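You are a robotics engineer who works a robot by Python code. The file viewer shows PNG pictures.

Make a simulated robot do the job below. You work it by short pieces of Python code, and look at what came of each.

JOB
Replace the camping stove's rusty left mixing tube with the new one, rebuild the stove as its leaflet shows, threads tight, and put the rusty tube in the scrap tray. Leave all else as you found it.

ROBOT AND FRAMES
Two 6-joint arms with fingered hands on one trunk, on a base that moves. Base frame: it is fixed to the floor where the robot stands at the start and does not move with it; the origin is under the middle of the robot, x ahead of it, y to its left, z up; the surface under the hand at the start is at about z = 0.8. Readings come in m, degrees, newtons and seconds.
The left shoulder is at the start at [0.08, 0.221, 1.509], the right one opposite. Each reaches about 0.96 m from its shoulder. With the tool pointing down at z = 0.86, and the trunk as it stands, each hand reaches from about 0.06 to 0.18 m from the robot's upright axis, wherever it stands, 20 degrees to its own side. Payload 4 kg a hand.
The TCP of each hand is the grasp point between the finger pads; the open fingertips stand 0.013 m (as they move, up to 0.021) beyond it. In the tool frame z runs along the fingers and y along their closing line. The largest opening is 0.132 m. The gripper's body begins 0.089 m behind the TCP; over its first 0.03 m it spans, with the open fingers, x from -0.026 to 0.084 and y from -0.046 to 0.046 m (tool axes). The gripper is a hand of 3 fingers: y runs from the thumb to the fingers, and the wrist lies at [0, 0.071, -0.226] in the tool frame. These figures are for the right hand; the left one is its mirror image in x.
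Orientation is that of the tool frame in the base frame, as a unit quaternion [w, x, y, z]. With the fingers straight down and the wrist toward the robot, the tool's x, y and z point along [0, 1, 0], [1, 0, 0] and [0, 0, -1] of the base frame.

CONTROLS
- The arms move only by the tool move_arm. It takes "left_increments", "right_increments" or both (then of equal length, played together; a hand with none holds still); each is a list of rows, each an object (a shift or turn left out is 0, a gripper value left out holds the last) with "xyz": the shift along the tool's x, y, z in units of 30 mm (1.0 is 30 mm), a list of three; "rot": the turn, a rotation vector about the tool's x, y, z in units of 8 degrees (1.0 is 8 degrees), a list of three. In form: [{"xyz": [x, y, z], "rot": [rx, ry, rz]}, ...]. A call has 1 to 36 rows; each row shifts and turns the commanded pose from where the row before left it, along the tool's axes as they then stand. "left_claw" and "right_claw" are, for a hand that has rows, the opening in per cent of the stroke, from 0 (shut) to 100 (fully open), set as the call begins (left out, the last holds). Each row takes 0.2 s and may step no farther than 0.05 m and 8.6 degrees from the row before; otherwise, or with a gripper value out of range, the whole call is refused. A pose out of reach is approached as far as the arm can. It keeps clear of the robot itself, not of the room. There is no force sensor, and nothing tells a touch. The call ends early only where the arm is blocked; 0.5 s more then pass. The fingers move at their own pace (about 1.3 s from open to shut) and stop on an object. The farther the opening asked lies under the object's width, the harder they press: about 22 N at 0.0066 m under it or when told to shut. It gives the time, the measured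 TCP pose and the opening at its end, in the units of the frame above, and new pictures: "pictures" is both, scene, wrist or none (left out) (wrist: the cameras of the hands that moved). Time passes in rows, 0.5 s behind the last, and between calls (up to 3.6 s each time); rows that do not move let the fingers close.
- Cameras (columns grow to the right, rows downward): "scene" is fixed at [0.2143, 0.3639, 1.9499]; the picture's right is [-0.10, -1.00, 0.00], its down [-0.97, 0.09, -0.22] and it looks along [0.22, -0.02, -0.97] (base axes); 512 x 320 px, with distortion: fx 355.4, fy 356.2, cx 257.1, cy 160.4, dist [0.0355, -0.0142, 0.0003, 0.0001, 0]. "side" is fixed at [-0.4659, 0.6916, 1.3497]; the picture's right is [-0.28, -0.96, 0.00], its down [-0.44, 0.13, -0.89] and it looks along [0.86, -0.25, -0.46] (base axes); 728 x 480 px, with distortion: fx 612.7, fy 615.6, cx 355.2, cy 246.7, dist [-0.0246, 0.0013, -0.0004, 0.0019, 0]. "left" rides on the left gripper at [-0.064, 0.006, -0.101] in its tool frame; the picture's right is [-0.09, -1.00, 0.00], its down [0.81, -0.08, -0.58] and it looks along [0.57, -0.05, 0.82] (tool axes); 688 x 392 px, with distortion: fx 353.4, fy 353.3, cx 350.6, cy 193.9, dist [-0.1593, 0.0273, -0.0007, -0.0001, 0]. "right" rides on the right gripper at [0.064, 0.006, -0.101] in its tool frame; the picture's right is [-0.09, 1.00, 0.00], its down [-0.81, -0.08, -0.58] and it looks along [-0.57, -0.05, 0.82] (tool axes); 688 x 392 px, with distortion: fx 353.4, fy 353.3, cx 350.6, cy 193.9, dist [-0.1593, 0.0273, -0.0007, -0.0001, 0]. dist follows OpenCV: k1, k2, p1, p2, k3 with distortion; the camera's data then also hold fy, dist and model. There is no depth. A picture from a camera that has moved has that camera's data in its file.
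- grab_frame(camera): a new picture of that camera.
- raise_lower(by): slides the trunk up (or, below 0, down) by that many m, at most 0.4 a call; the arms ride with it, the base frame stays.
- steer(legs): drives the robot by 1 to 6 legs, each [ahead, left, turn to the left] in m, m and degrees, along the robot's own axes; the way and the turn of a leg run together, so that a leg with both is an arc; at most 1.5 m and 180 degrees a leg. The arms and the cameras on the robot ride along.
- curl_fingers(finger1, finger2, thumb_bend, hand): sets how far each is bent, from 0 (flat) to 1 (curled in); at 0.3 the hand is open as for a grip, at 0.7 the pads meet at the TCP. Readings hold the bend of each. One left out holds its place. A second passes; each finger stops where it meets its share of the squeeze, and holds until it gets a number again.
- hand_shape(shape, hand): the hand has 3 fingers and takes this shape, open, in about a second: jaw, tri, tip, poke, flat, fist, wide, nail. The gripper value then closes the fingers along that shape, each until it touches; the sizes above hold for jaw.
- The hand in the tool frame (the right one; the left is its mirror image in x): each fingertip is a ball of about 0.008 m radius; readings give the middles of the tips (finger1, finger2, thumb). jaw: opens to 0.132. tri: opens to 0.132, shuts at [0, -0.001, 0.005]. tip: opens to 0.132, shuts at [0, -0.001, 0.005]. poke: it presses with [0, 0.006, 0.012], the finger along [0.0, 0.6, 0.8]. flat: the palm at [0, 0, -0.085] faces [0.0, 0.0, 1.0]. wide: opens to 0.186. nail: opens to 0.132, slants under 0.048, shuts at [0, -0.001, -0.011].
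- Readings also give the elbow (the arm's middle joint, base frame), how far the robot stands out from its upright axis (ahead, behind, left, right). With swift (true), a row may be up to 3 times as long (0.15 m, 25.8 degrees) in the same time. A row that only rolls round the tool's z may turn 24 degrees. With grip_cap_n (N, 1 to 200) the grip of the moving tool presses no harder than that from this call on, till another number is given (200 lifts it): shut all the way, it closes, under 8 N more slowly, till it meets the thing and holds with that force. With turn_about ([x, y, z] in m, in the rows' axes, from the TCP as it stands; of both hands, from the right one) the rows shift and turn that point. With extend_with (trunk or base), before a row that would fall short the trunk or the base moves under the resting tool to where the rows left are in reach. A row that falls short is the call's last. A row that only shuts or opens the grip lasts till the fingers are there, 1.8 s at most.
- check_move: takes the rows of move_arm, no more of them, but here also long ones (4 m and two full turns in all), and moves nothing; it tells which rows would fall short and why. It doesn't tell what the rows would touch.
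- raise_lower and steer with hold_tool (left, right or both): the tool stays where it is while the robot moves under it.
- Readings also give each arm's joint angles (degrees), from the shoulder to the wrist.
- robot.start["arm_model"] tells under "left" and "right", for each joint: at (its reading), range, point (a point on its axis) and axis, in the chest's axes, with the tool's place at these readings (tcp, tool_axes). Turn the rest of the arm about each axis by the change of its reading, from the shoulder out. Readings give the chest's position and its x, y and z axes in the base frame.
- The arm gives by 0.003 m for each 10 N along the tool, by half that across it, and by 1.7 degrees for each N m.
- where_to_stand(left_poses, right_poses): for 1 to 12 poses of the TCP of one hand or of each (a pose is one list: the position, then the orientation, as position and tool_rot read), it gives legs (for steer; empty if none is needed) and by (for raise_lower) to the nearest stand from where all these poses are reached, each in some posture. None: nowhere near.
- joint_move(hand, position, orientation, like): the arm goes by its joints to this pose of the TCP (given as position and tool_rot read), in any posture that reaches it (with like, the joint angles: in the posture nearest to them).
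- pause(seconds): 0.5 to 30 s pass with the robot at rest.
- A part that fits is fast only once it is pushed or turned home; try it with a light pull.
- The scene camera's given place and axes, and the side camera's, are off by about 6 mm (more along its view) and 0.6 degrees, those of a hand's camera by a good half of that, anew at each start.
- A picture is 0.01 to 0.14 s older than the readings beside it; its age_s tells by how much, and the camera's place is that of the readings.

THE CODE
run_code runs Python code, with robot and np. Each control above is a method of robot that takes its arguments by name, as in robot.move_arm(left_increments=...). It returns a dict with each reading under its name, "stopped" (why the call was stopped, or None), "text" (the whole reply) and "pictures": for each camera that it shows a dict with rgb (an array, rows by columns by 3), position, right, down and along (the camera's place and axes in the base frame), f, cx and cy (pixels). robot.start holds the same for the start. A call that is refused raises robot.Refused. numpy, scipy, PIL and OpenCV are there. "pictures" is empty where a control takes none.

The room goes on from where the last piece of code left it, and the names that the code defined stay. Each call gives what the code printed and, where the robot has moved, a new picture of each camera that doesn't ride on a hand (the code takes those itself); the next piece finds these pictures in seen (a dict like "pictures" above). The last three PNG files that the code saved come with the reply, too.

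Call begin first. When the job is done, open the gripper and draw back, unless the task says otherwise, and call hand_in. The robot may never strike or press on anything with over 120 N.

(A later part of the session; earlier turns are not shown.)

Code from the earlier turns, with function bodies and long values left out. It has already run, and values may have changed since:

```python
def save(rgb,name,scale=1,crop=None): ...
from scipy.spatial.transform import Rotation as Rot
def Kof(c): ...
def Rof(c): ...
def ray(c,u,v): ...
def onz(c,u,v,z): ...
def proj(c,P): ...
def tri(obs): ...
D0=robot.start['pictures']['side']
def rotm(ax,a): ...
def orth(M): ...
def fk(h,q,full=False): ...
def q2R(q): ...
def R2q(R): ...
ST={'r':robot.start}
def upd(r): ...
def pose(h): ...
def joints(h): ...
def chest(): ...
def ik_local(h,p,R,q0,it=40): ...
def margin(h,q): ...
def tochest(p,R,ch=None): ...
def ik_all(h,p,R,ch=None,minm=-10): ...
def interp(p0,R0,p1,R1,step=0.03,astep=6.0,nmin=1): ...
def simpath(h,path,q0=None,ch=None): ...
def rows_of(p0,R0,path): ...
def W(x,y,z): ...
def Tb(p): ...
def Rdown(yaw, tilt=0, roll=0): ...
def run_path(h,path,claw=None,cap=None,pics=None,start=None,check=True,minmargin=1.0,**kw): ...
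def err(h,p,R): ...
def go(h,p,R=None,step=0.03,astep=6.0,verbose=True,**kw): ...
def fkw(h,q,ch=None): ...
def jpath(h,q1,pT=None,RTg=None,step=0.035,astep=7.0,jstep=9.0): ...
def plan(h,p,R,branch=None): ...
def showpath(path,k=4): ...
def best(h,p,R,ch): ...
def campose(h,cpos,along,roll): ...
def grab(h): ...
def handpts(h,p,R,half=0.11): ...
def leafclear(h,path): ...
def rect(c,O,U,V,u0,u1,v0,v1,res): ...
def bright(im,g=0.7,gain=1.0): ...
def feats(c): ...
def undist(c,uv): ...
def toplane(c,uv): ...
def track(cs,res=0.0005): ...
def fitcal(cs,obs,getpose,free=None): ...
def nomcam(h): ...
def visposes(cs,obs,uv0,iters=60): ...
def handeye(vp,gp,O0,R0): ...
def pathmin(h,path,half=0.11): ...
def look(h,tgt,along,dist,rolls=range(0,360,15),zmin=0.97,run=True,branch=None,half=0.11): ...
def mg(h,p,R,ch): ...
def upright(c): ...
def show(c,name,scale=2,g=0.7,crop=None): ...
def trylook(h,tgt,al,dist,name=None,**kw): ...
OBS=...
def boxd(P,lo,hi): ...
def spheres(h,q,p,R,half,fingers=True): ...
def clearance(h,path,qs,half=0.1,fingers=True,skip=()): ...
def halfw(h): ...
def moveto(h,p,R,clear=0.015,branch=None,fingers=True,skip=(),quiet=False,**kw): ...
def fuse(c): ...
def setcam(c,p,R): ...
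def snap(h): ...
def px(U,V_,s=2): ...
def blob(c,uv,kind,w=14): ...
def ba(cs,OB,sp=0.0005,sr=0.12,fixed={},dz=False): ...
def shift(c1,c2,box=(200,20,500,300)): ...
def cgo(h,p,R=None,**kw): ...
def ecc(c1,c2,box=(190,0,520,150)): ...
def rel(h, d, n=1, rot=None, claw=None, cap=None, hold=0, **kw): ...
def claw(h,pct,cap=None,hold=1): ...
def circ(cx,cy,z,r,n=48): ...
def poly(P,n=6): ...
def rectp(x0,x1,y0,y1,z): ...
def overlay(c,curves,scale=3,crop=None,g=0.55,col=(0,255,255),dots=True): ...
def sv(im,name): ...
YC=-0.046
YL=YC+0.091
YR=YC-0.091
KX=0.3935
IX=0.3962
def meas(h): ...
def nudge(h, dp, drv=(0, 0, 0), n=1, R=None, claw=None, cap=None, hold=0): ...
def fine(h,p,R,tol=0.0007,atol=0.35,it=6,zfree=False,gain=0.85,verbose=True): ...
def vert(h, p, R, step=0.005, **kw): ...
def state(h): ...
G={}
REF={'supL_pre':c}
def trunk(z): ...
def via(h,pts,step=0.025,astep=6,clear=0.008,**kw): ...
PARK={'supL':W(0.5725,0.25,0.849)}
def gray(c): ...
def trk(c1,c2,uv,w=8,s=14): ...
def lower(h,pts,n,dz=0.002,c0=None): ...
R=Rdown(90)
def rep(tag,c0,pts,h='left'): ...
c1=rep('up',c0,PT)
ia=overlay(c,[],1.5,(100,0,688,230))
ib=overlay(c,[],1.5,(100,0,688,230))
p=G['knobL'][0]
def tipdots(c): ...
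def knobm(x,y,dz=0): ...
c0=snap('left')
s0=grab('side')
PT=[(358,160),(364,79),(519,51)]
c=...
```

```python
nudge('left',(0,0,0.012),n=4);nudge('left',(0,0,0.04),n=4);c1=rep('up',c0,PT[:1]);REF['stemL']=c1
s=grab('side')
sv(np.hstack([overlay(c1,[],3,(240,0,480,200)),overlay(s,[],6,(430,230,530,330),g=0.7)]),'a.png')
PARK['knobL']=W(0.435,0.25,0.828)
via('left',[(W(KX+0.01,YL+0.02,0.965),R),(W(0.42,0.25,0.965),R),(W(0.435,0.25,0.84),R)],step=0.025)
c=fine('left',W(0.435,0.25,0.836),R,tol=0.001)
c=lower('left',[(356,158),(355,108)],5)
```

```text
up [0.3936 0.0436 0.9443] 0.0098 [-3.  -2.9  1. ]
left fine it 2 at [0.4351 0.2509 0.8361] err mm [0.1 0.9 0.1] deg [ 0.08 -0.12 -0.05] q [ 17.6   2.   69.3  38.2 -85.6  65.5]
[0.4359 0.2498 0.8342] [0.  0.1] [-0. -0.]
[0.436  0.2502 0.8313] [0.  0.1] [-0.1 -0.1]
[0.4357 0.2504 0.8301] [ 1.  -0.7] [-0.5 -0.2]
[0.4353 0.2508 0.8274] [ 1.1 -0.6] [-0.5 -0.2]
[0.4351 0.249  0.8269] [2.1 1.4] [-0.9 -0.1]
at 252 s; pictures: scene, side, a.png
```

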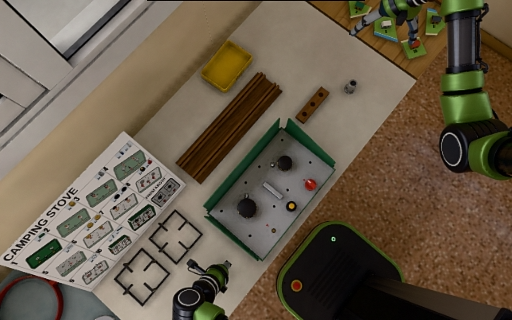

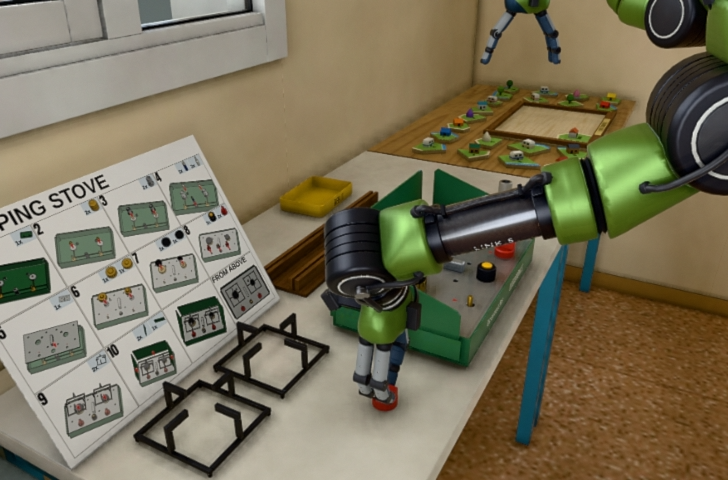

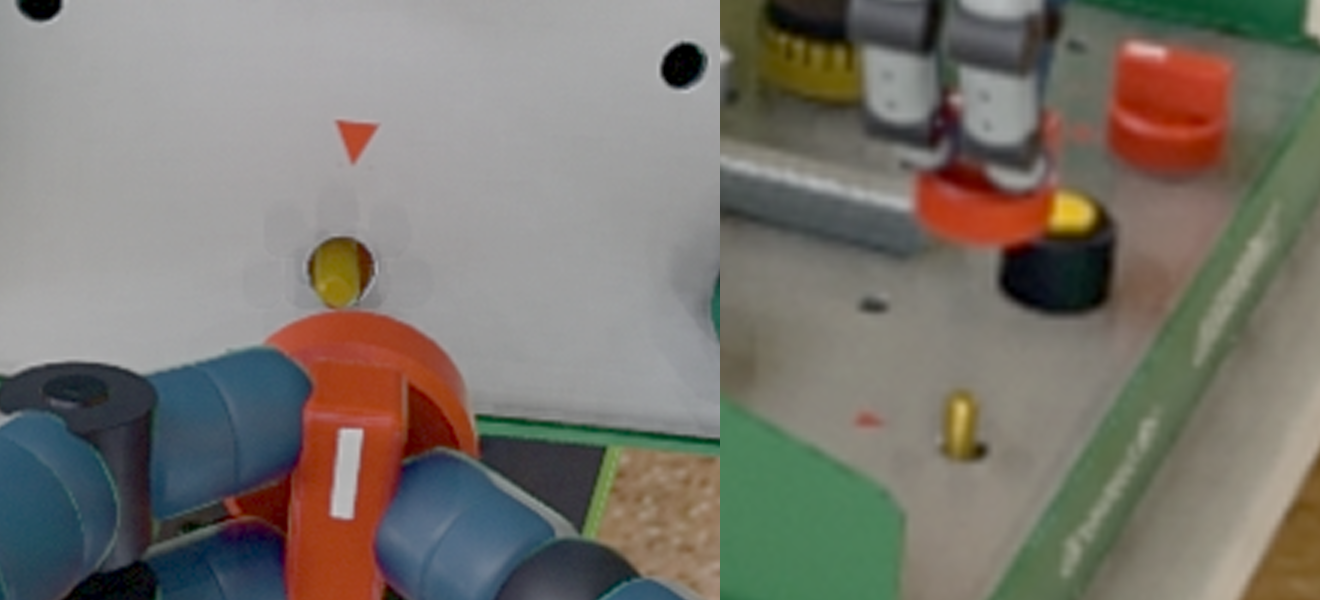

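```python
nudge('left',(0,0,0.002));claw('left',22);c=snap('left');REF['knobL_park']=c;print(Tb(c['ftp']))
ia=overlay(c,[],2,(250,60,470,240))
nudge('left',(0,0,0.05),n=4)
G['knobR']=(W(KX,YR,0.8775),R);p=G['knobR'][0]
via('left',[(W(0.42,0.25,0.965),R),(W(KX,YL,0.965),R),(W(KX,YR,0.95),R),(p+[0,0,0.04],R)],step=0.035)
fine('left',p+[0,0,0.04],R,tol=0.001)
vert('left',p,R)
c=fine('left',p,R);REF['knobR_pre']=c
ib=overlay(c,knobm(KX,YR),2,(250,60,470,240))
claw('left',0);state('left');c0=snap('left');REF['knobR_grip']=c0;s0=grab('side')
for k in range(4):
    nudge('left',(0,0,0.003),n=2);c=rep('pull',c0,PT[:2]);print('   stove',trk(s0,grab('side'),(467,362)))
sv(np.hstack([ia,ib,overlay(c,[],2,(250,60,470,240))]),'a.png')
```

```text
[0.4348 0.25   0.8268]
left fine it 1 at [ 0.3943 -0.1374  0.9178] err mm [ 0.8 -0.4  0.3] deg [-0.1   0.1  -0.03] q [-41.5   6.7  78.   33.4 -59.5 121.9]
left fine it 1 at [ 0.3933 -0.1375  0.8769] err mm [-0.2 -0.5 -0.6] deg [-0.16  0.08 -0.04] q [-41.6   8.5  68.7  36.2 -53.4 116.8]
left open 0.013 bend [0.66, 0.67, 0.67] tips [[-0.0121, 0.0151, 0.0055], [0.0118, 0.0139, 0.0037], [-0.0008, -0.0122, 0.0041]] tcp [ 0.3934 -0.1361  0.8796]
pull [ 0.3937 -0.1373  0.8789] 0.0122 [0.1 0.1 1. ] [ 0.2 -0.9  1. ]
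   stove [0.1 0.  1. ]
pull [ 0.3923 -0.1367  0.8828] 0.012 [-1.  -0.4  1. ] [-0.3 -4.9  1. ]
   stove [0.1 0.2 1. ]
pull [ 0.3925 -0.137   0.8858] 0.0121 [-0.9 -0.8  1. ] [-0.4 -7.   1. ]
   stove [0.1 0.2 1. ]
pull [ 0.393  -0.1374  0.8894] 0.0121 [-1.  -1.2  1. ] [-1.2 -7.7  1. ]
   stove [0.1 0.1 1. ]
at 268 s; pictures: scene, side, a.png
```

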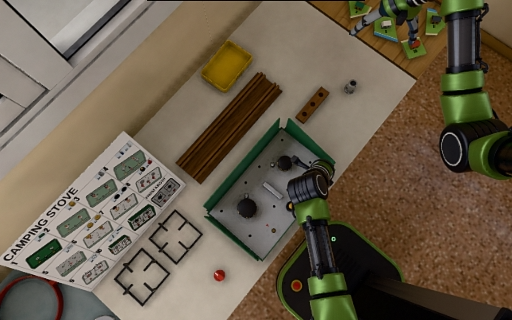

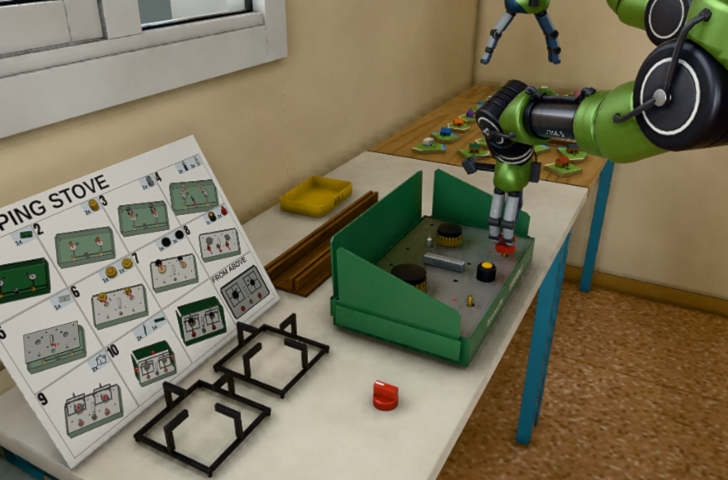

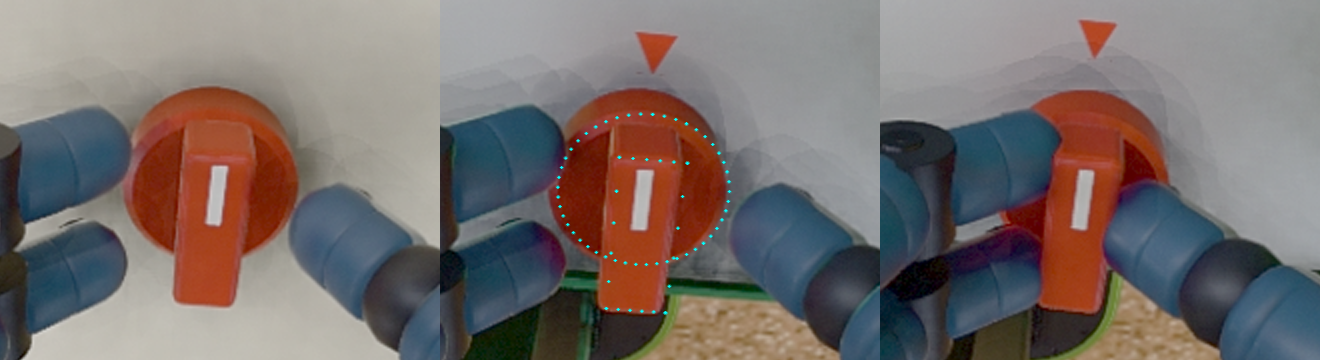

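```python
nudge('left',(0,0,0.014),n=4);nudge('left',(0,0,0.04),n=4);REF['stemR']=rep('up',c0,PT[:1])
PARK['knobR']=W(0.435,0.35,0.829)
via('left',[(W(KX+0.01,YL+0.02,0.965),R),(W(0.42,0.25,0.965),R),(W(0.435,0.35,0.90),R),(W(0.435,0.35,0.84),R)],step=0.028)
c=fine('left',W(0.435,0.35,0.835),R,tol=0.001)
c=lower('left',[(356,158),(355,108)],3)
claw('left',22);c=snap('left');REF['knobR_park']=c;print(Tb(c['ftp']))
nudge('left',(0,0,0.05),n=4)
def axpose(x,y,z,yaw,off=0.0012):
    R=Rdown(yaw);return W(x,y,z)-R[:,1]*off,R
claw('left',36)
via('left',[(W(0.42,0.25,0.965),R),(W(KX,YL,0.965),R),axpose(IX,YC,0.92,90)],step=0.035)
c1=fine('left',*axpose(IX,YC,0.92,90),tol=0.001)
via('left',[axpose(IX,YC,0.90,40)])
c2=fine('left',*axpose(IX,YC,0.90,40),tol=0.001)
def ignm(x,y,dz=0): return [circ(x,y,0.8665+dz,0.0152,36),circ(x,y,0.8714+dz,0.008,24),circ(x,y,0.8495+dz,0.0152,36)]
sv(np.hstack([overlay(k,ignm(IX,YC),4,(280,40,440,200)) for k in (c1,c2)]),'a.png')
```

```text
up [ 0.3929 -0.1367  0.9435] 0.0121 [-1.  -1.5  1. ]
left fine it 2 at [0.435  0.3493 0.8348] err mm [-0.  -0.7 -0.2] deg [-0.07 -0.15 -0.05] q [ 31.4   8.7  60.7  33.9 -91.8  53.8]
[0.4353 0.3494 0.8328] [0.1 0.1] [-0.2 -0.1]
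[0.4335 0.3492 0.8311] [0.1 0.1] [-0.2 -0. ]
[0.434  0.3496 0.8295] [0.1 0. ] [-0.2 -0.1]
[0.4339 0.3495 0.8294]
left fine it 4 at [ 0.3964 -0.0476  0.92  ] err mm [ 0.2 -0.4 -0. ] deg [-0.32 -0.06 -0.06] q [-30.7  -1.8  88.3  36.6 -67.  113.1]
left fine it 1 at [ 0.396  -0.0474  0.8991] err mm [ 0.8 -0.7 -0.9] deg [ 0.26 -0.   -0.23] q [-30.1   8.5  72.7  37.5 -95.1  69.8]
at 292 s; pictures: scene, side, a.png
```

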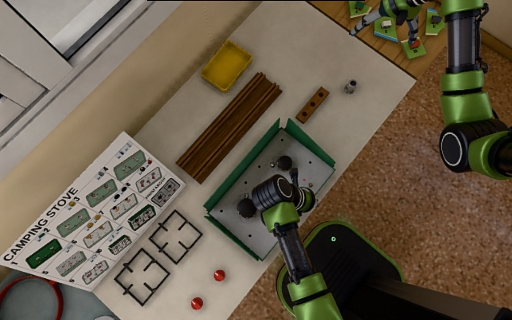

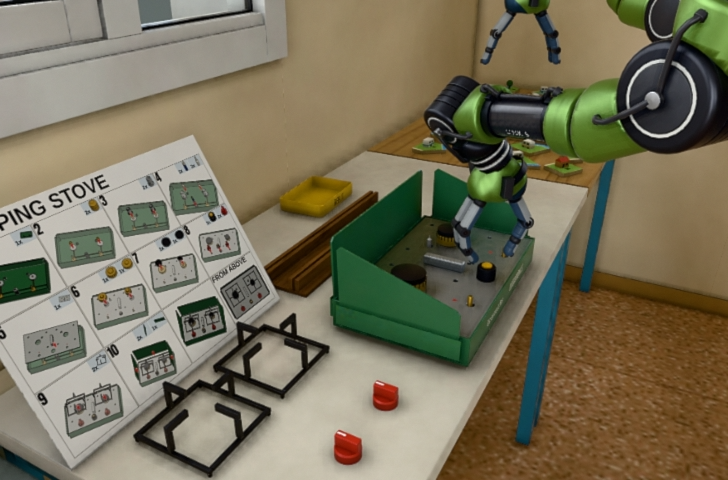

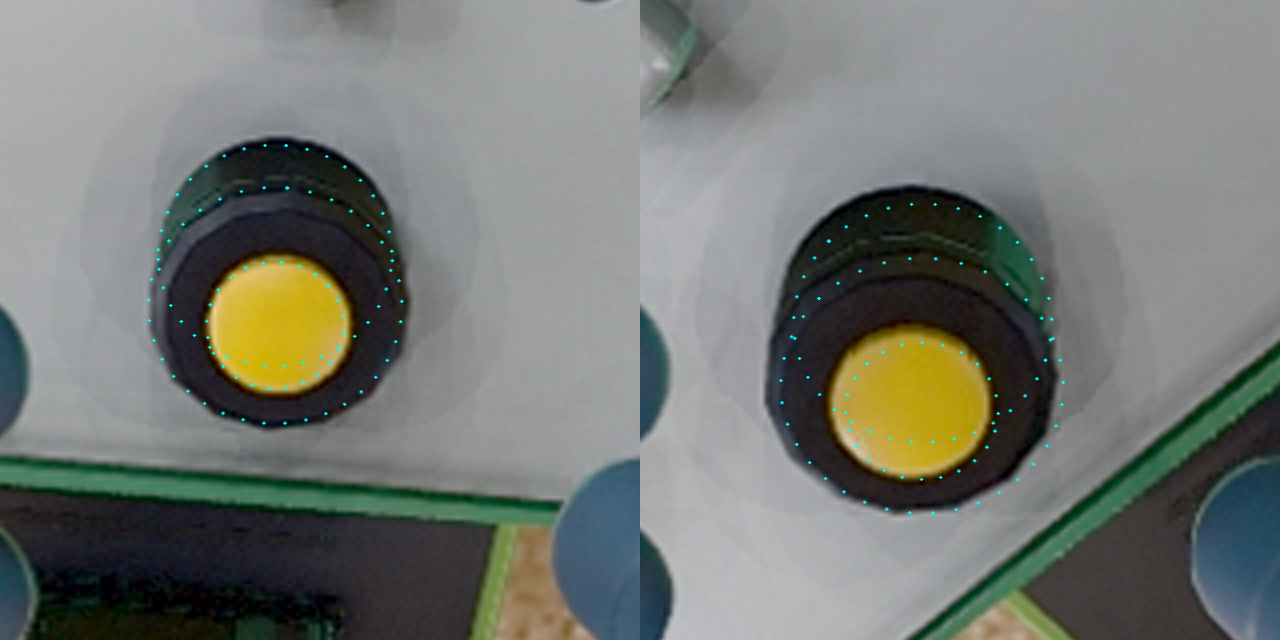

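```python
claw('left',31)
via('left',[axpose(IX,YC,0.885,45)]);fine('left',*axpose(IX,YC,0.885,45))
vert('left',*axpose(IX,YC,0.8655,45));c=fine('left',*axpose(IX,YC,0.8655,45));REF['ign_pre']=c
claw('left',0);state('left');c0=snap('left');REF['ign_grip']=c0;s0=grab('side');print(Tb(c0['ftp']))
def yawof(R): y=Tb(R[:,1]);return np.degrees(np.arctan2(y[1],y[0]))
def turn(h,x,y,z0,z1,yaw1,astep=4,off=0.0012,corr=True):
    pm,Rm_=meas(h);yaw0=yawof(Rm_);n=int(np.ceil(abs(yaw1-yaw0)/astep))
    pi,Ri=axpose(x,y,z0,yaw0,off);dp=pm-pi;dr=Rot.from_matrix(Rm_@Ri.T).as_rotvec();path=[]
    for i in range(1,n+1):
        s=i/n;p,R=axpose(x,y,z0+(z1-z0)*s,yaw0+(yaw1-yaw0)*s,off);k=(1-s) if corr else 1
        path.append((p+dp*k,Rot.from_rotvec(dr*k).as_matrix()@R))
    r=run_path(h,path,start=(pm,Rm_));c=snap(h);p,R=path[-1]
    print('yaw %.1f'%yawof(c['ftR']),'err',(Tb(c['ftp']-p)*1000).round(1),'z %.4f'%c['ftp'][2],'open',ST['r'][h+'_opening']);return c
def stovemove(s0):
    s=grab('side');return [trk(s0,s,u,7,8)[:2] for u in ((467,362),(334,322))]
c1=turn('left',IX,YC,0.8655,0.8657,75,astep=3);print(stovemove(s0))
sv(np.hstack([overlay(k,[],3,(250,50,470,260),g=0.45) for k in (c0,c1)]),'a.png')
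```

```text
left fine it 4 at [ 0.3955 -0.0471  0.8855] err mm [ 0.1 -0.3  0.5] deg [-0.09 -0.07  0.1 ] q [-29.6   7.8  70.9  38.6 -90.1  72. ]
left fine it 6 at [ 0.3952 -0.0483  0.8654] err mm [-0.2 -1.5 -0.1] deg [ 0.16  0.16 -0.25] q [-29.8   9.4  65.4  38.5 -87.3  69.5]
left open 0.0244 bend [0.64, 0.64, 0.63] tips [[-0.0124, 0.02, 0.0051], [0.0111, 0.0189, 0.0052], [0.0004, -0.0187, 0.0027]] tcp [ 0.3949 -0.0475  0.8657]
[ 0.3962 -0.0475  0.8648]
yaw 75.0 err [ 0.9 -0.2  0.4] z 0.8661 open 0.0233
[array([0.1, 0. ]), array([-0.,  0.])]
at 305 s; pictures: scene, side, a.png
```

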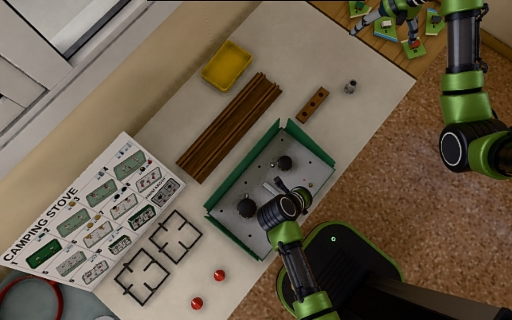

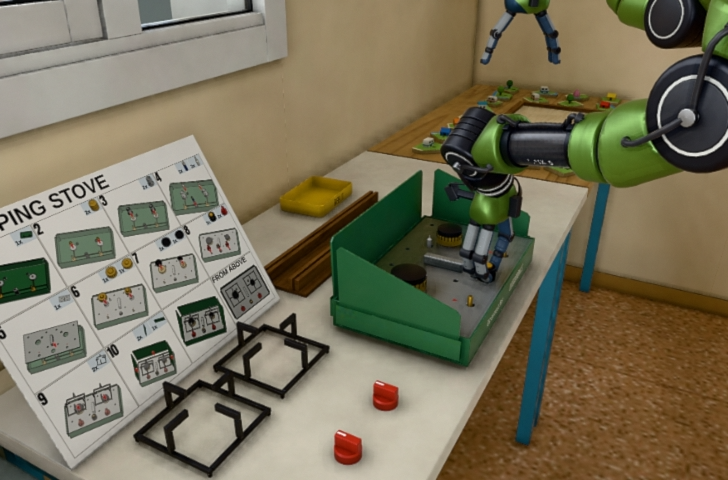

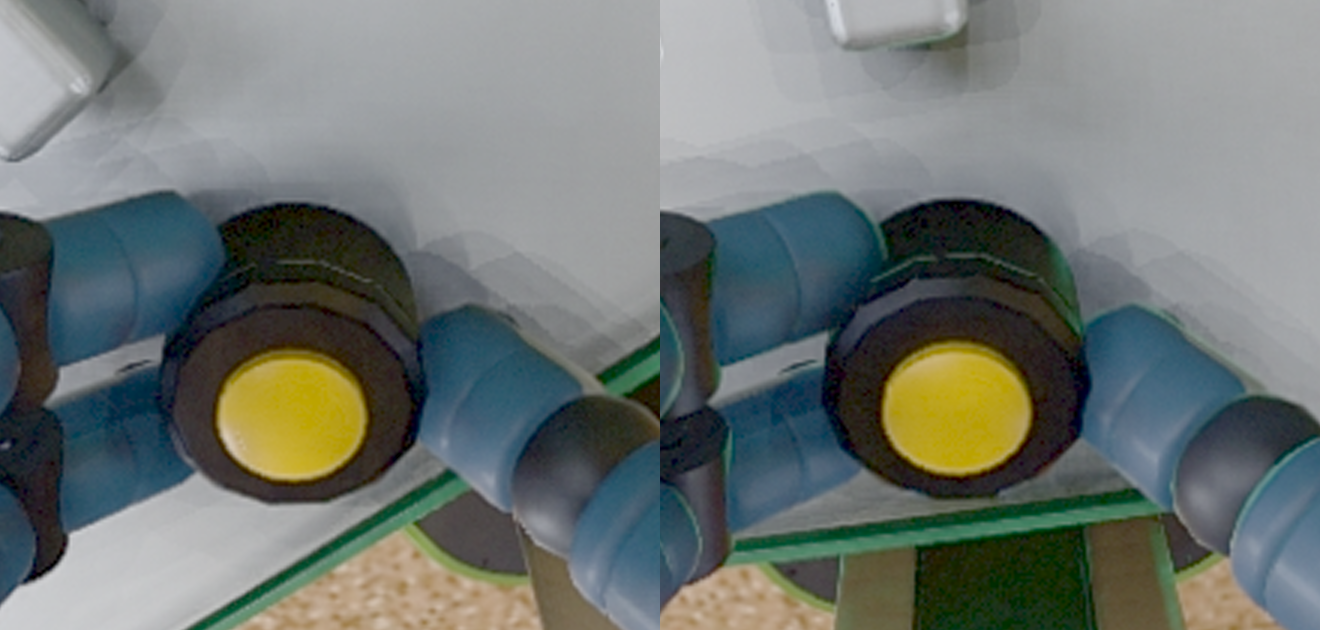

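```python
c2=turn('left',IX,YC,0.8657,0.8658,86,astep=3)
c3=turn('left',IX,YC,0.8658,0.866,118)
c4=turn('left',IX,YC,0.866,0.8662,150);print(stovemove(s0),joints('left'))
def capring(c,z=None):
    # top of cap unwrapped in the tool frame
    uv=blob(c,(347,188),'yellow',34);im=bright(c['rgb'],0.4)
    a=np.radians(np.arange(0,360,0.4));r=np.linspace(0.8,1.1,60)
    return uv
sv(np.hstack([overlay(k,[],3.4,(298,105,398,225),g=0.4) for k in (c1,c2,c3,c4)]),'a.png')
print([np.round(capring(k),1) for k in (c0,c1,c2,c3,c4)])
```

```text
yaw 86.0 err [ 1.5 -1.1 -0.7] z 0.8651 open 0.0235
yaw 117.9 err [-0.7  0.2 -0.1] z 0.8659 open 0.0227
Traceback (most recent call last):
  File "code42", line 4, in <module>
    c4=turn('left',IX,YC,0.866,0.8662,150);print(stovemove(s0),joints('left'))
  File "code41", line 13, in turn
    r=run_path(h,path,start=(pm,Rm_));c=snap(h);p,R=path[-1]
  File "code5", line 8, in run_path
    raise RuntimeError(f"path not good: ok={s['ok']} margin={s['margin']:.1f} jump={s['jump']:.1f} q={s['q']} n={len(s['qs'])}/{len(path)}")
RuntimeError: path not good: ok=True margin=-27.5 jump=7.0 q=[-41.1006  -3.5779  80.7351 -12.5911 -38.4334 199.4545] n=9/9
at 308 s; pictures: scene, side
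```

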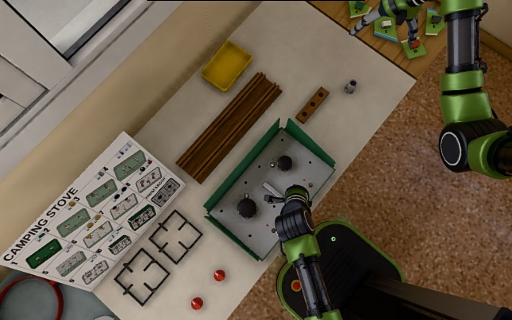

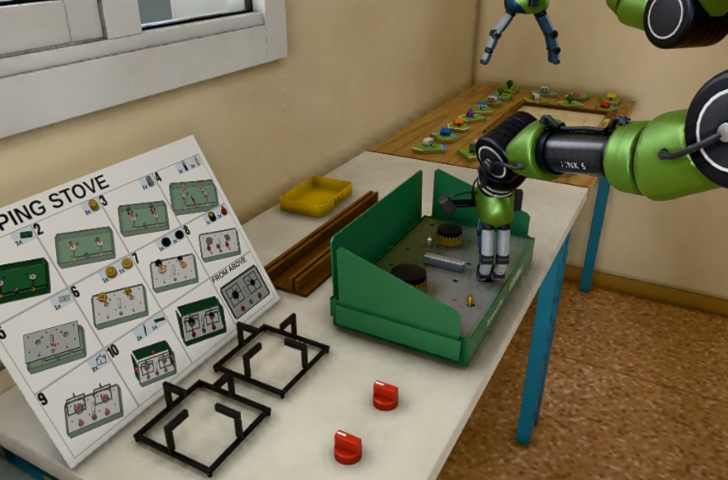

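```python
c4=turn('left',IX,YC,0.866,0.8662,130);print(stovemove(s0),joints('left'))
sv(np.hstack([overlay(k,[],3.4,(298,105,398,225),g=0.4) for k in (c1,c2,c3,c4)]),'a.png')
print([np.round(blob(k,(347,188),'yellow',34),1) for k in (c0,c1,c2,c3,c4)])
```

```text
yaw 130.3 err [-0.1  0.3  0.3] z 0.8665 open 0.0227
[array([0.1, 0. ]), array([-0., -0.])] [-37.3  -4.2  81.4  11.8 -37.9 162.2]
[array([347.1, 188.8]), array([348.1, 186.2]), array([348.4, 186.1]), array([351.2, 185. ]), array([352. , 185.1])]
at 310 s; pictures: scene, side, a.png
```

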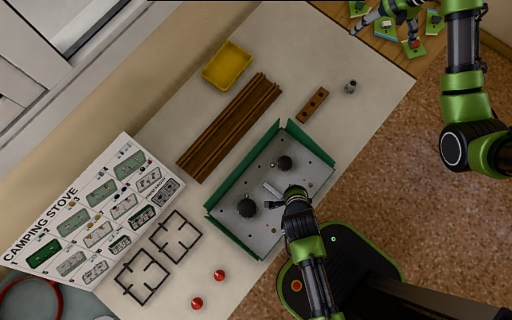

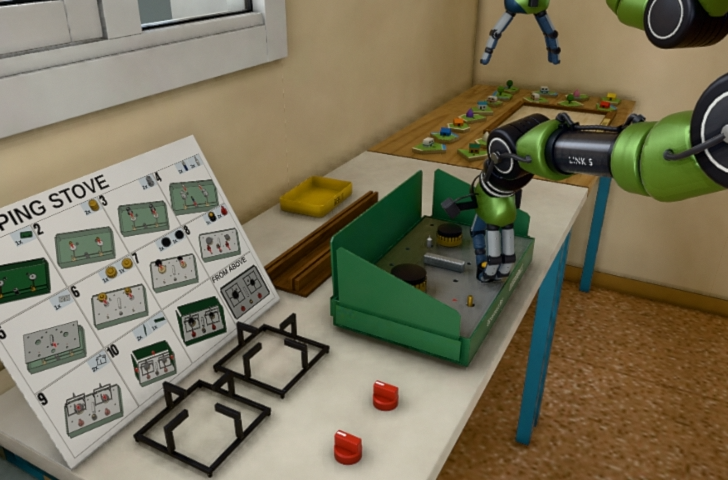

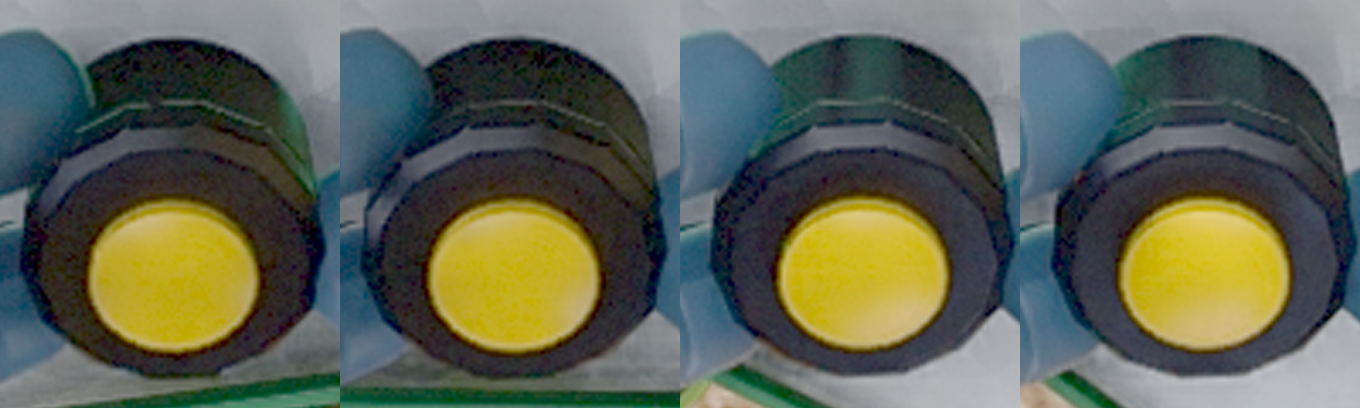

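```python
def capside():
    o=[]
    for k in range(3):
        s=grab('side');o.append(blob(s,(486,265),'yellow',9))
    return np.mean(o,0).round(2)
print('start',np.round(blob(D0,(486,265),'yellow',9),2))
TOT=85;ZG=0.8662
def stroke(dz=0.0005):
    global TOT,ZG
    claw('left',31);turn('left',IX,YC,ZG,ZG,45,astep=6);c=fine('left',*axpose(IX,YC,ZG,45),tol=0.0009,it=3,verbose=False)
    b=blob(c,(347,188),'yellow',34)
    print('after',TOT,'side',capside(),'wrist ray at axis z',tri_axis(c,b),'tcp',Tb(c['ftp']))
    claw('left',0);turn('left',IX,YC,ZG,ZG+dz/2,88);c=turn('left',IX,YC,ZG+dz/2,ZG+dz,130);ZG+=dz;TOT+=85
    print('   blob',np.round(blob(c,(347,188),'yellow',34),1),'stove',stovemove(s0));return c
def tri_axis(c,uv,x=None,y=None):
    o,d=ray(c,*uv);o=Tb(o);d=Tb(d);t=((np.array([x or IX,y or YC])-o[:2])@d[:2])/(d[:2]@d[:2]);return (o+d*t).round(4)
c=stroke();c=stroke()
```

```text
start [486.47 264.82]
yaw 45.4 err [ 0.9  0.4 -0.6] z 0.8656 open 0.0418
after 85 side [486.55 264.76] wrist ray at axis z [ 0.3962 -0.046   0.8717] tcp [ 0.3948 -0.0467  0.8656]
yaw 88.2 err [-0.2  0.7 -1.1] z 0.8654 open 0.0238
yaw 129.9 err [ 0.7 -0.2 -0.4] z 0.8663 open 0.0238
   blob [350.7 184.8] stove [array([ 0., -0.]), array([-0.,  0.])]
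yaw 45.0 err [ 2.1 -1.9 -1.2] z 0.8655 open 0.0391
after 170 side [486.62 264.51] wrist ray at axis z [ 0.3962 -0.046   0.8715] tcp [ 0.3949 -0.0463  0.8668]
yaw 87.9 err [-0.8 -1.1 -1.5] z 0.8655 open 0.0226
yaw 129.7 err [-0.2 -0.9 -0.8] z 0.8664 open 0.0226
   blob [348.6 181.5] stove [array([ 0.1, -0.1]), array([-0.,  0.])]
at 336 s; pictures: scene, side
```

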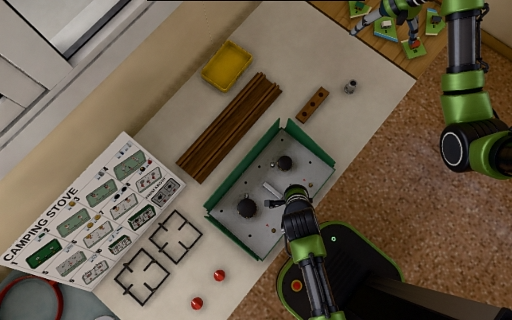

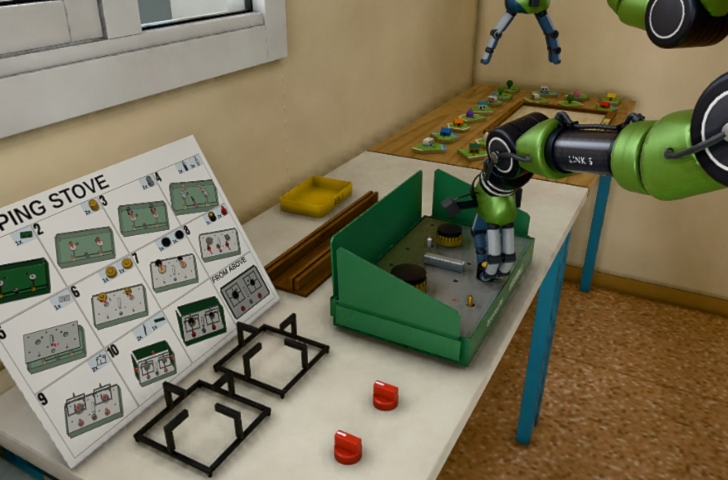

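```python
def pulltest(dz=0.003):
    a=snap('left');nudge('left',(0,0,dz),n=3);b=snap('left')
    print('pull: tcp dz %.1f'%((b['ftp'][2]-a['ftp'][2])*1000),'blob',np.round(np.array(blob(b,(347,188),'yellow',34))-blob(a,(347,188),'yellow',34),1),'stove',stovemove(s0),'q',a['q'],b['q'])
    return a,b
a,b=pulltest()
sv(np.hstack([overlay(k,[],1.5,(130,0,560,300),g=0.6) for k in (a,b)]),'a.png')
```

```text
pull: tcp dz 0.5 blob [ 0.2 -0.4] stove [array([-0., -0.]), array([-0., -0.])] q [-37.   -3.7  81.   12.8 -38.5 160.9] [-37.1  -3.8  81.3  12.6 -38.7 161.1]
at 337 s; pictures: scene, side, a.png
```

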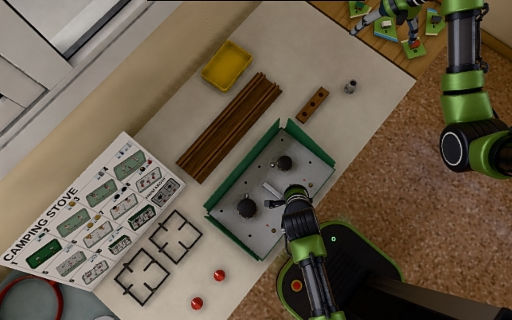

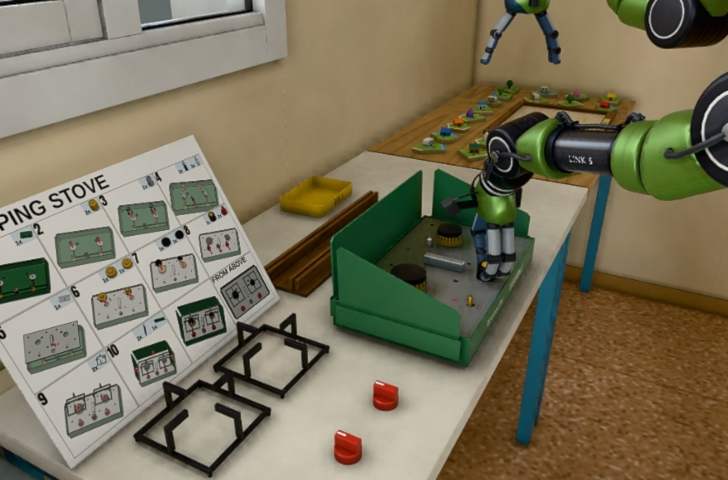

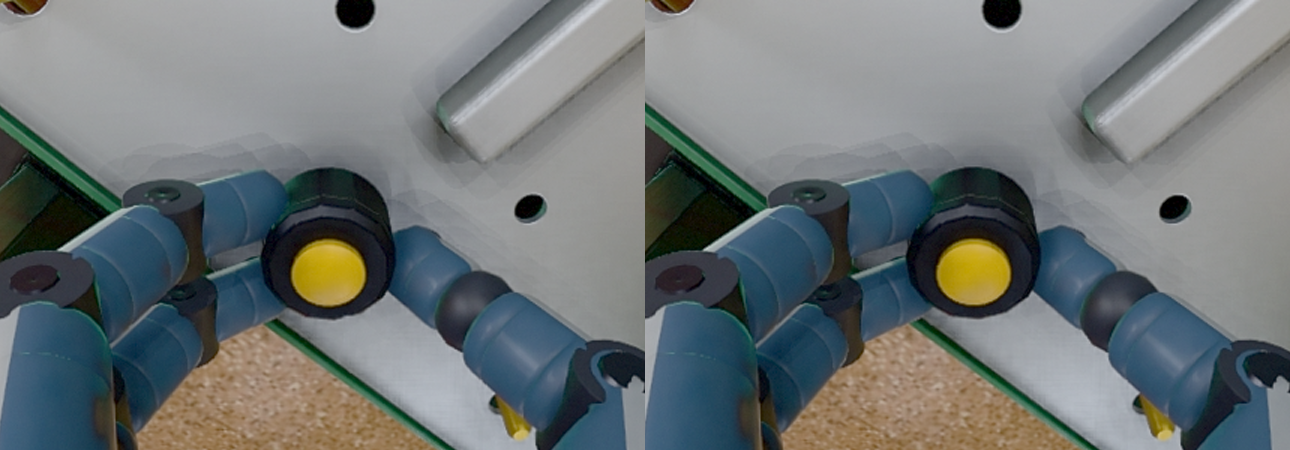

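```python
nudge('left',(0,0,-0.003),n=2)
for k in range(4):
    c=stroke(0.0004);a,b=pulltest()
    if b['ftp'][2]-a['ftp'][2]>0.0019: print('maybe free at',TOT);break
    nudge('left',(0,0,-0.003),n=2)
```

```text
yaw 45.3 err [0.1 0.6 0.7] z 0.8679 open 0.0403
after 255 side [486.56 264.34] wrist ray at axis z [ 0.3967 -0.0454  0.8726] tcp [ 0.3955 -0.0462  0.8679]
yaw 87.6 err [-1.  -0.3 -0.5] z 0.8669 open 0.0223
yaw 130.2 err [ 0.9 -1.1 -0. ] z 0.8676 open 0.0223
   blob [347.9 183.9] stove [array([-0. ,  0.1]), array([-0.,  0.])]
pull: tcp dz 0.4 blob [ 0.3 -0.8] stove [array([0., 0.]), array([-0.,  0.])] q [-37.1  -3.6  81.1  12.1 -38.5 161.8] [-37.3  -3.8  81.3  11.9 -38.7 162.1]
yaw 45.4 err [-2.1 -0.7  0.9] z 0.8685 open 0.0416
after 340 side [486.57 264.1 ] wrist ray at axis z [ 0.396  -0.0462  0.873 ] tcp [ 0.3957 -0.0473  0.8675]
yaw 88.0 err [-0.  -0.3 -1.3] z 0.8665 open 0.025
yaw 130.1 err [-0.1  0.2 -0.9] z 0.8671 open 0.0249
   blob [349.7 186. ] stove [array([ 0., -0.]), array([-0., -0.])]
pull: tcp dz 0.4 blob [ 0.3 -0.5] stove [array([ 0. , -0.1]), array([-0.,  0.])] q [-37.1  -3.9  81.3  12.3 -38.4 161.5] [-37.1  -4.   81.5  12.2 -38.5 161.6]
yaw 45.1 err [-0.5 -2.5 -0.8] z 0.8672 open 0.0416
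after 425 side [486.49 263.91] wrist ray at axis z [ 0.397  -0.0451  0.8726] tcp [ 0.3966 -0.047   0.8688]
yaw 88.2 err [ 1.2 -0.6  0.3] z 0.8685 open 0.0227
yaw 129.8 err [ 0.4  0.3 -0.2] z 0.8682 open 0.0225
   blob [350.7 185. ] stove [array([ 0., -0.]), array([-0.,  0.])]
pull: tcp dz 0.5 blob [ 1.5 -0.8] stove [array([ 0. , -0.1]), array([-0.1,  0.1])] q [-37.3  -3.9  81.6  11.7 -38.9 161.7] [-37.4  -4.1  82.   11.5 -39.  161.9]
yaw 45.2 err [ 1.  -1.4 -0.9] z 0.8675 open 0.0403
after 510 side [486.62 263.66] wrist ray at axis z [ 0.3959 -0.0464  0.8718] tcp [ 0.3955 -0.0477  0.869 ]
yaw 87.6 err [-0.4 -0.9 -0.5] z 0.8681 open 0.0233
yaw 130.1 err [ 1.1 -0.6  0.2] z 0.8690 open 0.0233
   blob [350.1 183.3] stove [array([ 0., -0.]), array([-0.,  0.])]
pull: tcp dz 1.0 blob [ 0.8 -1.1] stove [array([ 0. , -0.1]), array([-0.,  0.])] q [-37.   -4.2  82.   12.6 -38.7 161.3] [-37.1  -4.4  82.3  12.4 -38.7 161.6]
at 396 s; pictures: scene, side
```

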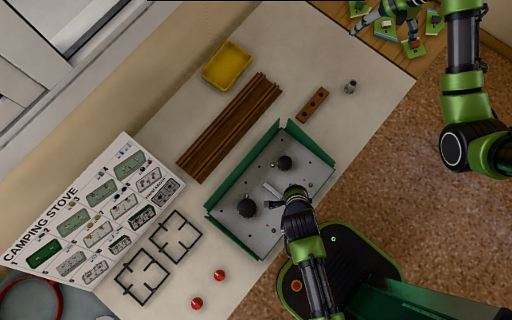

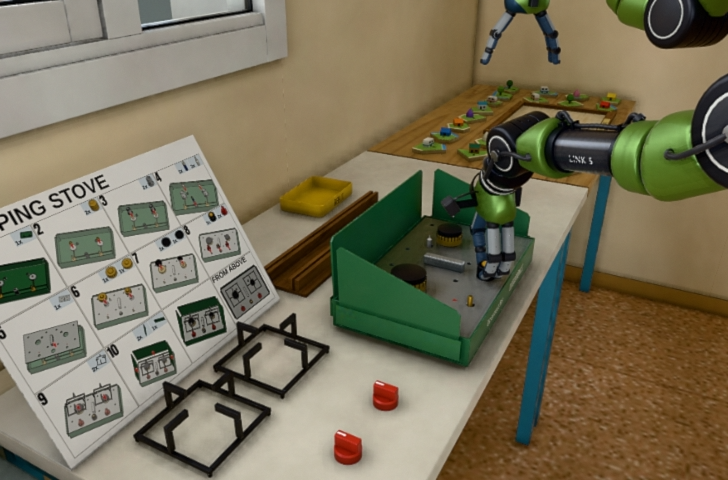

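```python
for k in range(4):
    c=stroke(0.0005);a,b=pulltest()
    if b['ftp'][2]-a['ftp'][2]>0.0019: print('maybe free at',TOT);break
    nudge('left',(0,0,-0.003),n=2)
```

```text
yaw 45.1 err [-0.2 -0.5 -0.1] z 0.8687 open 0.0402
after 595 side [486.67 263.52] wrist ray at axis z [ 0.3962 -0.046   0.8753] tcp [ 0.3952 -0.0473  0.8687]
yaw 87.7 err [ 0.1  0.2 -0.2] z 0.8689 open 0.0236
yaw 130.1 err [ 0.   1.  -1.3] z 0.8680 open 0.0241
   blob [350.8 185.3] stove [array([-0.,  0.]), array([-0.,  0.])]
pull: tcp dz 0.5 blob [ 0.1 -0.8] stove [array([0., 0.]), array([-0.,  0.])] q [-37.1  -3.9  81.6  12.3 -38.8 161.7] [-37.1  -4.   81.9  12.2 -39.  161.9]
yaw 45.4 err [ 0.3 -0.9 -0.5] z 0.8688 open 0.0404
after 680 side [486.65 263.3 ] wrist ray at axis z [ 0.3953 -0.0471  0.8748] tcp [ 0.3951 -0.0489  0.8695]
yaw 88.2 err [ 0.8 -1.  -0.8] z 0.8688 open 0.0234
yaw 130.0 err [ 1.4 -0.6 -1.2] z 0.8686 open 0.0224
   blob [349.2 185.5] stove [array([ 0., -0.]), array([-0.,  0.])]
pull: tcp dz 0.9 blob [ 0.2 -0.8] stove [array([-0.,  0.]), array([-0.,  0.])] q [-37.1  -3.9  81.8  12.  -39.3 161.7] [-37.1  -3.9  82.   11.9 -39.5 162. ]
yaw 45.0 err [ 0.7 -0.9  1.1] z 0.8709 open 0.0412
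after 765 side [486.77 263.14] wrist ray at axis z [ 0.3964 -0.0457  0.8751] tcp [ 0.3958 -0.0473  0.8705]
yaw 88.1 err [-0.4 -0.3 -0.3] z 0.8698 open 0.0225
yaw 129.7 err [ 1.  -0.2 -0.9] z 0.8694 open 0.0225
   blob [349.  183.7] stove [array([-0.,  0.]), array([-0.,  0.])]
pull: tcp dz 0.4 blob [ 0.  -0.5] stove [array([-0. ,  0.2]), array([-0.,  0.])] q [-37.2  -3.9  81.8  12.2 -39.1 161.3] [-37.2  -4.   82.   12.  -39.2 161.5]
yaw 44.8 err [-1.2  0.1 -0.3] z 0.8700 open 0.0405
after 850 side [486.79 262.92] wrist ray at axis z [ 0.3962 -0.046   0.8748] tcp [ 0.3956 -0.0476  0.8703]
yaw 87.9 err [ 0.7 -0.5 -1. ] z 0.8696 open 0.0238
yaw 130.4 err [ 1.1  0.9 -0.7] z 0.8701 open 0.0237
   blob [349.8 185.1] stove [array([-0. , -0.1]), array([-0.1,  0.1])]
pull: tcp dz 0.6 blob [ 0.8 -0.6] stove [array([-0. ,  0.1]), array([-0.,  0.])] q [-37.2  -4.1  82.2  11.3 -39.1 162.5] [-37.3  -4.3  82.5  11.2 -39.3 162.7]
at 454 s; pictures: scene, side
```

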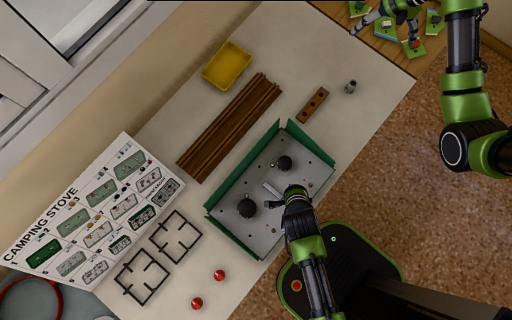

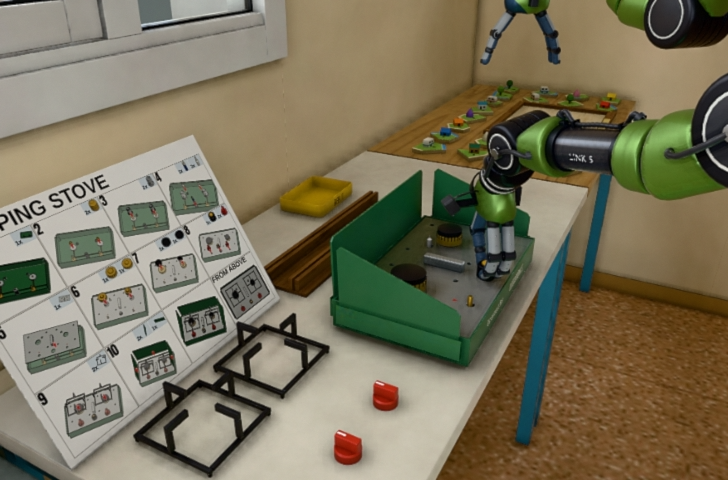

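```python
for k in range(4):
    c=stroke(0.0004);a,b=pulltest()
    if b['ftp'][2]-a['ftp'][2]>0.0019: print('maybe free at',TOT);break
    nudge('left',(0,0,-0.003),n=2)
```

```text
yaw 44.9 err [ 0.7 -1.5 -1.2] z 0.8696 open 0.0418
after 935 side [486.77 262.67] wrist ray at axis z [ 0.3966 -0.0455  0.8746] tcp [ 0.3953 -0.0473  0.8714]
yaw 87.8 err [-0.1 -0.4  0.1] z 0.8711 open 0.0245
yaw 130.6 err [ 1.  -0.5  0.4] z 0.8716 open 0.0243
   blob [348.1 180.7] stove [array([-0.1, -0. ]), array([-0.1,  0.1])]
pull: tcp dz 1.3 blob [ 0.3 -0.8] stove [array([-0.1, -0. ]), array([-0.1,  0.1])] q [-37.2  -4.1  82.4  11.5 -39.2 162.7] [-37.2  -4.2  82.7  11.3 -39.4 162.9]
yaw 44.8 err [ 0.1 -0.5 -1.9] z 0.8693 open 0.0419
after 1020 side [486.73 262.53] wrist ray at axis z [ 0.3961 -0.0462  0.8732] tcp [ 0.3964 -0.0472  0.871 ]
yaw 88.2 err [ 0.3 -0.3  0.1] z 0.8715 open 0.0237
yaw 129.8 err [ 1.9 -0.6  1.6] z 0.8732 open 0.0238
   blob [348.2 184.5] stove [array([-0. , -0.1]), array([-0.1,  0.1])]
pull: tcp dz 2.4 blob [-0.  0.] stove [array([-0.1,  0.1]), array([-0.1,  0.1])] q [-37.1  -4.   82.5  12.1 -39.6 161.6] [-37.2  -4.1  83.   11.9 -39.9 161.8]
maybe free at 1105
at 484 s; pictures: scene, side
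```

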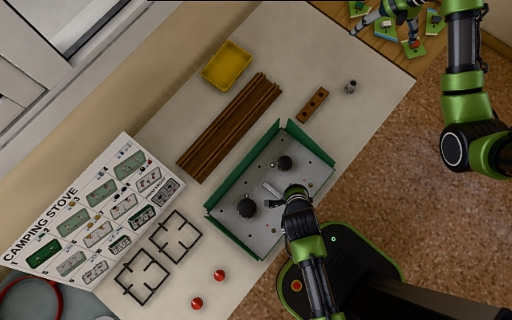

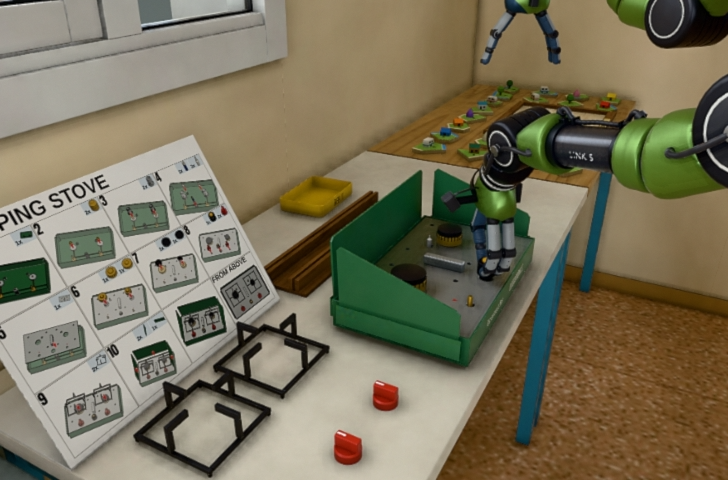

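```python
REF['ign_free']=a
a,b=pulltest(0.004)
assert b['ftp'][2]-a['ftp'][2]>0.0025
a,b=pulltest(0.008);nudge('left',(0,0,0.02),n=6);nudge('left',(0,0,0.035),n=4);c=snap('left');REF['holder']=c
s=grab('side')
sv(np.hstack([overlay(c,[],3,(240,20,480,220)),overlay(s,[],6,(430,215,530,315),g=0.7)]),'a.png');print(Tb(c['ftp']))
```

```text
pull: tcp dz 4.1 blob [-0.   0.1] stove [array([-0. ,  0.1]), array([-0.1,  0.1])] q [-37.2  -4.1  83.   11.9 -39.9 161.8] [-37.1  -4.3  83.8  11.8 -40.6 162. ]
pull: tcp dz 8.8 blob [ 0. -0.] stove [array([-0. ,  0.1]), array([-0.1,  0.1])] q [-37.1  -4.3  83.8  11.8 -40.6 162. ] [-37.1  -4.6  85.8  11.4 -42.1 162.4]
[ 0.3971 -0.0468  0.9419]
at 488 s; pictures: scene, side, a.png
```

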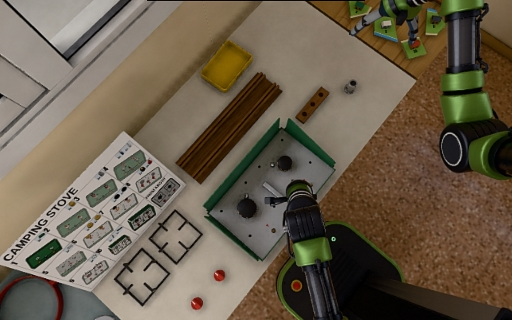

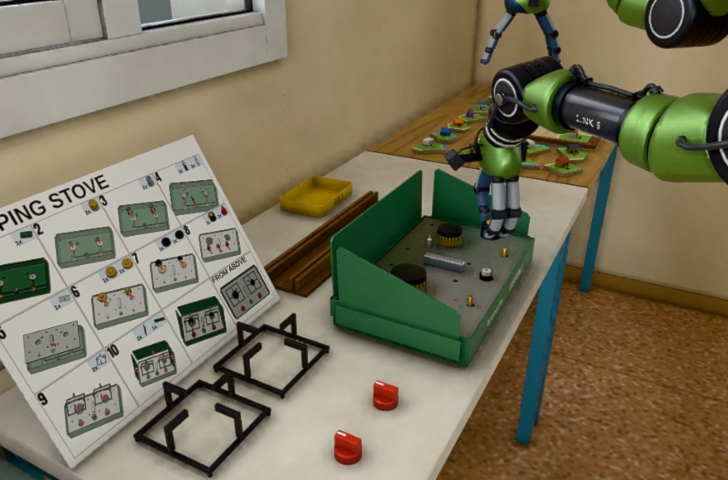

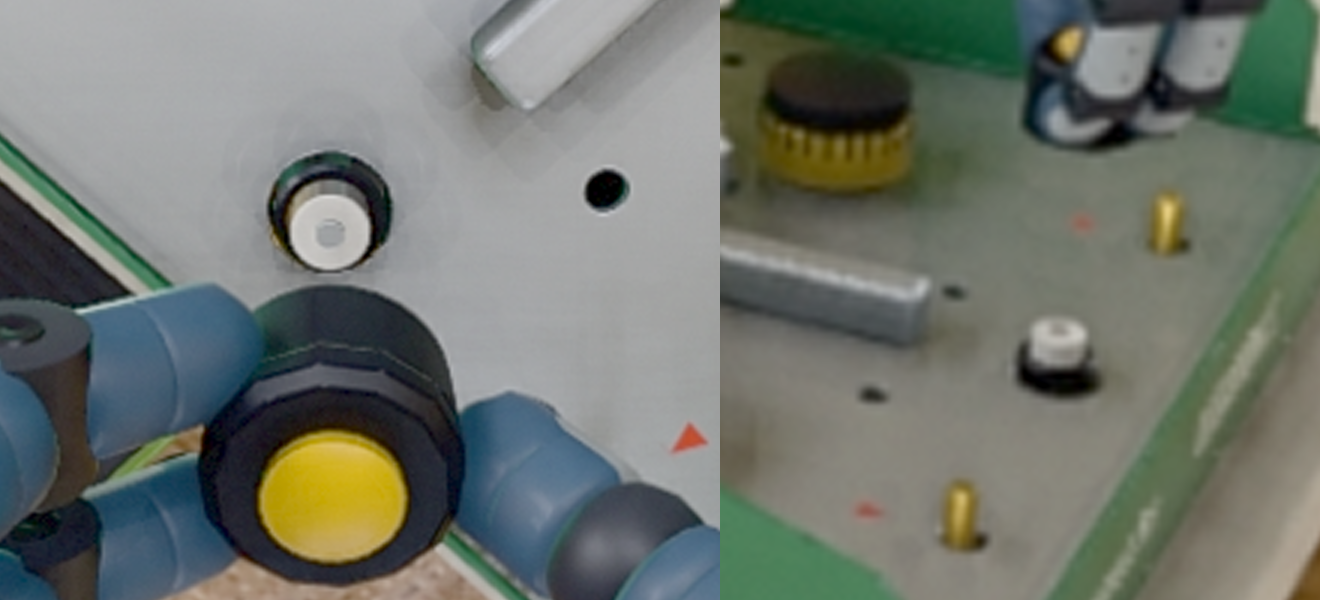

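```python
R=Rdown(130)
via('left',[(W(KX+0.01,YL+0.02,0.965),R),(W(0.42,0.25,0.965),R),(W(0.435,0.45,0.90),R),(W(0.435,0.45,0.83),R)],step=0.028)
c=fine('left',W(0.435,0.45,0.824),R,tol=0.001)
c=lower('left',[(330,168),(368,200)],4)
```

```text
left fine it 3 at [0.4352 0.4503 0.8237] err mm [ 0.2  0.3 -0.3] deg [ 0.04 -0.13 -0.16] q [ 44.5  12.6  53.5  42.  -73.9  71.4]
[0.4348 0.4498 0.822 ] [0.1 0.1] [-0. -0.]
[0.4334 0.4505 0.8207] [0.1 0.1] [0. 0.]
[0.4338 0.4487 0.8185] [0.1 0.1] [-0. -0.]
[0.4343 0.4496 0.8176] [-0.1 -0.1] [0.4 0.4]
at 498 s; pictures: scene, side
```

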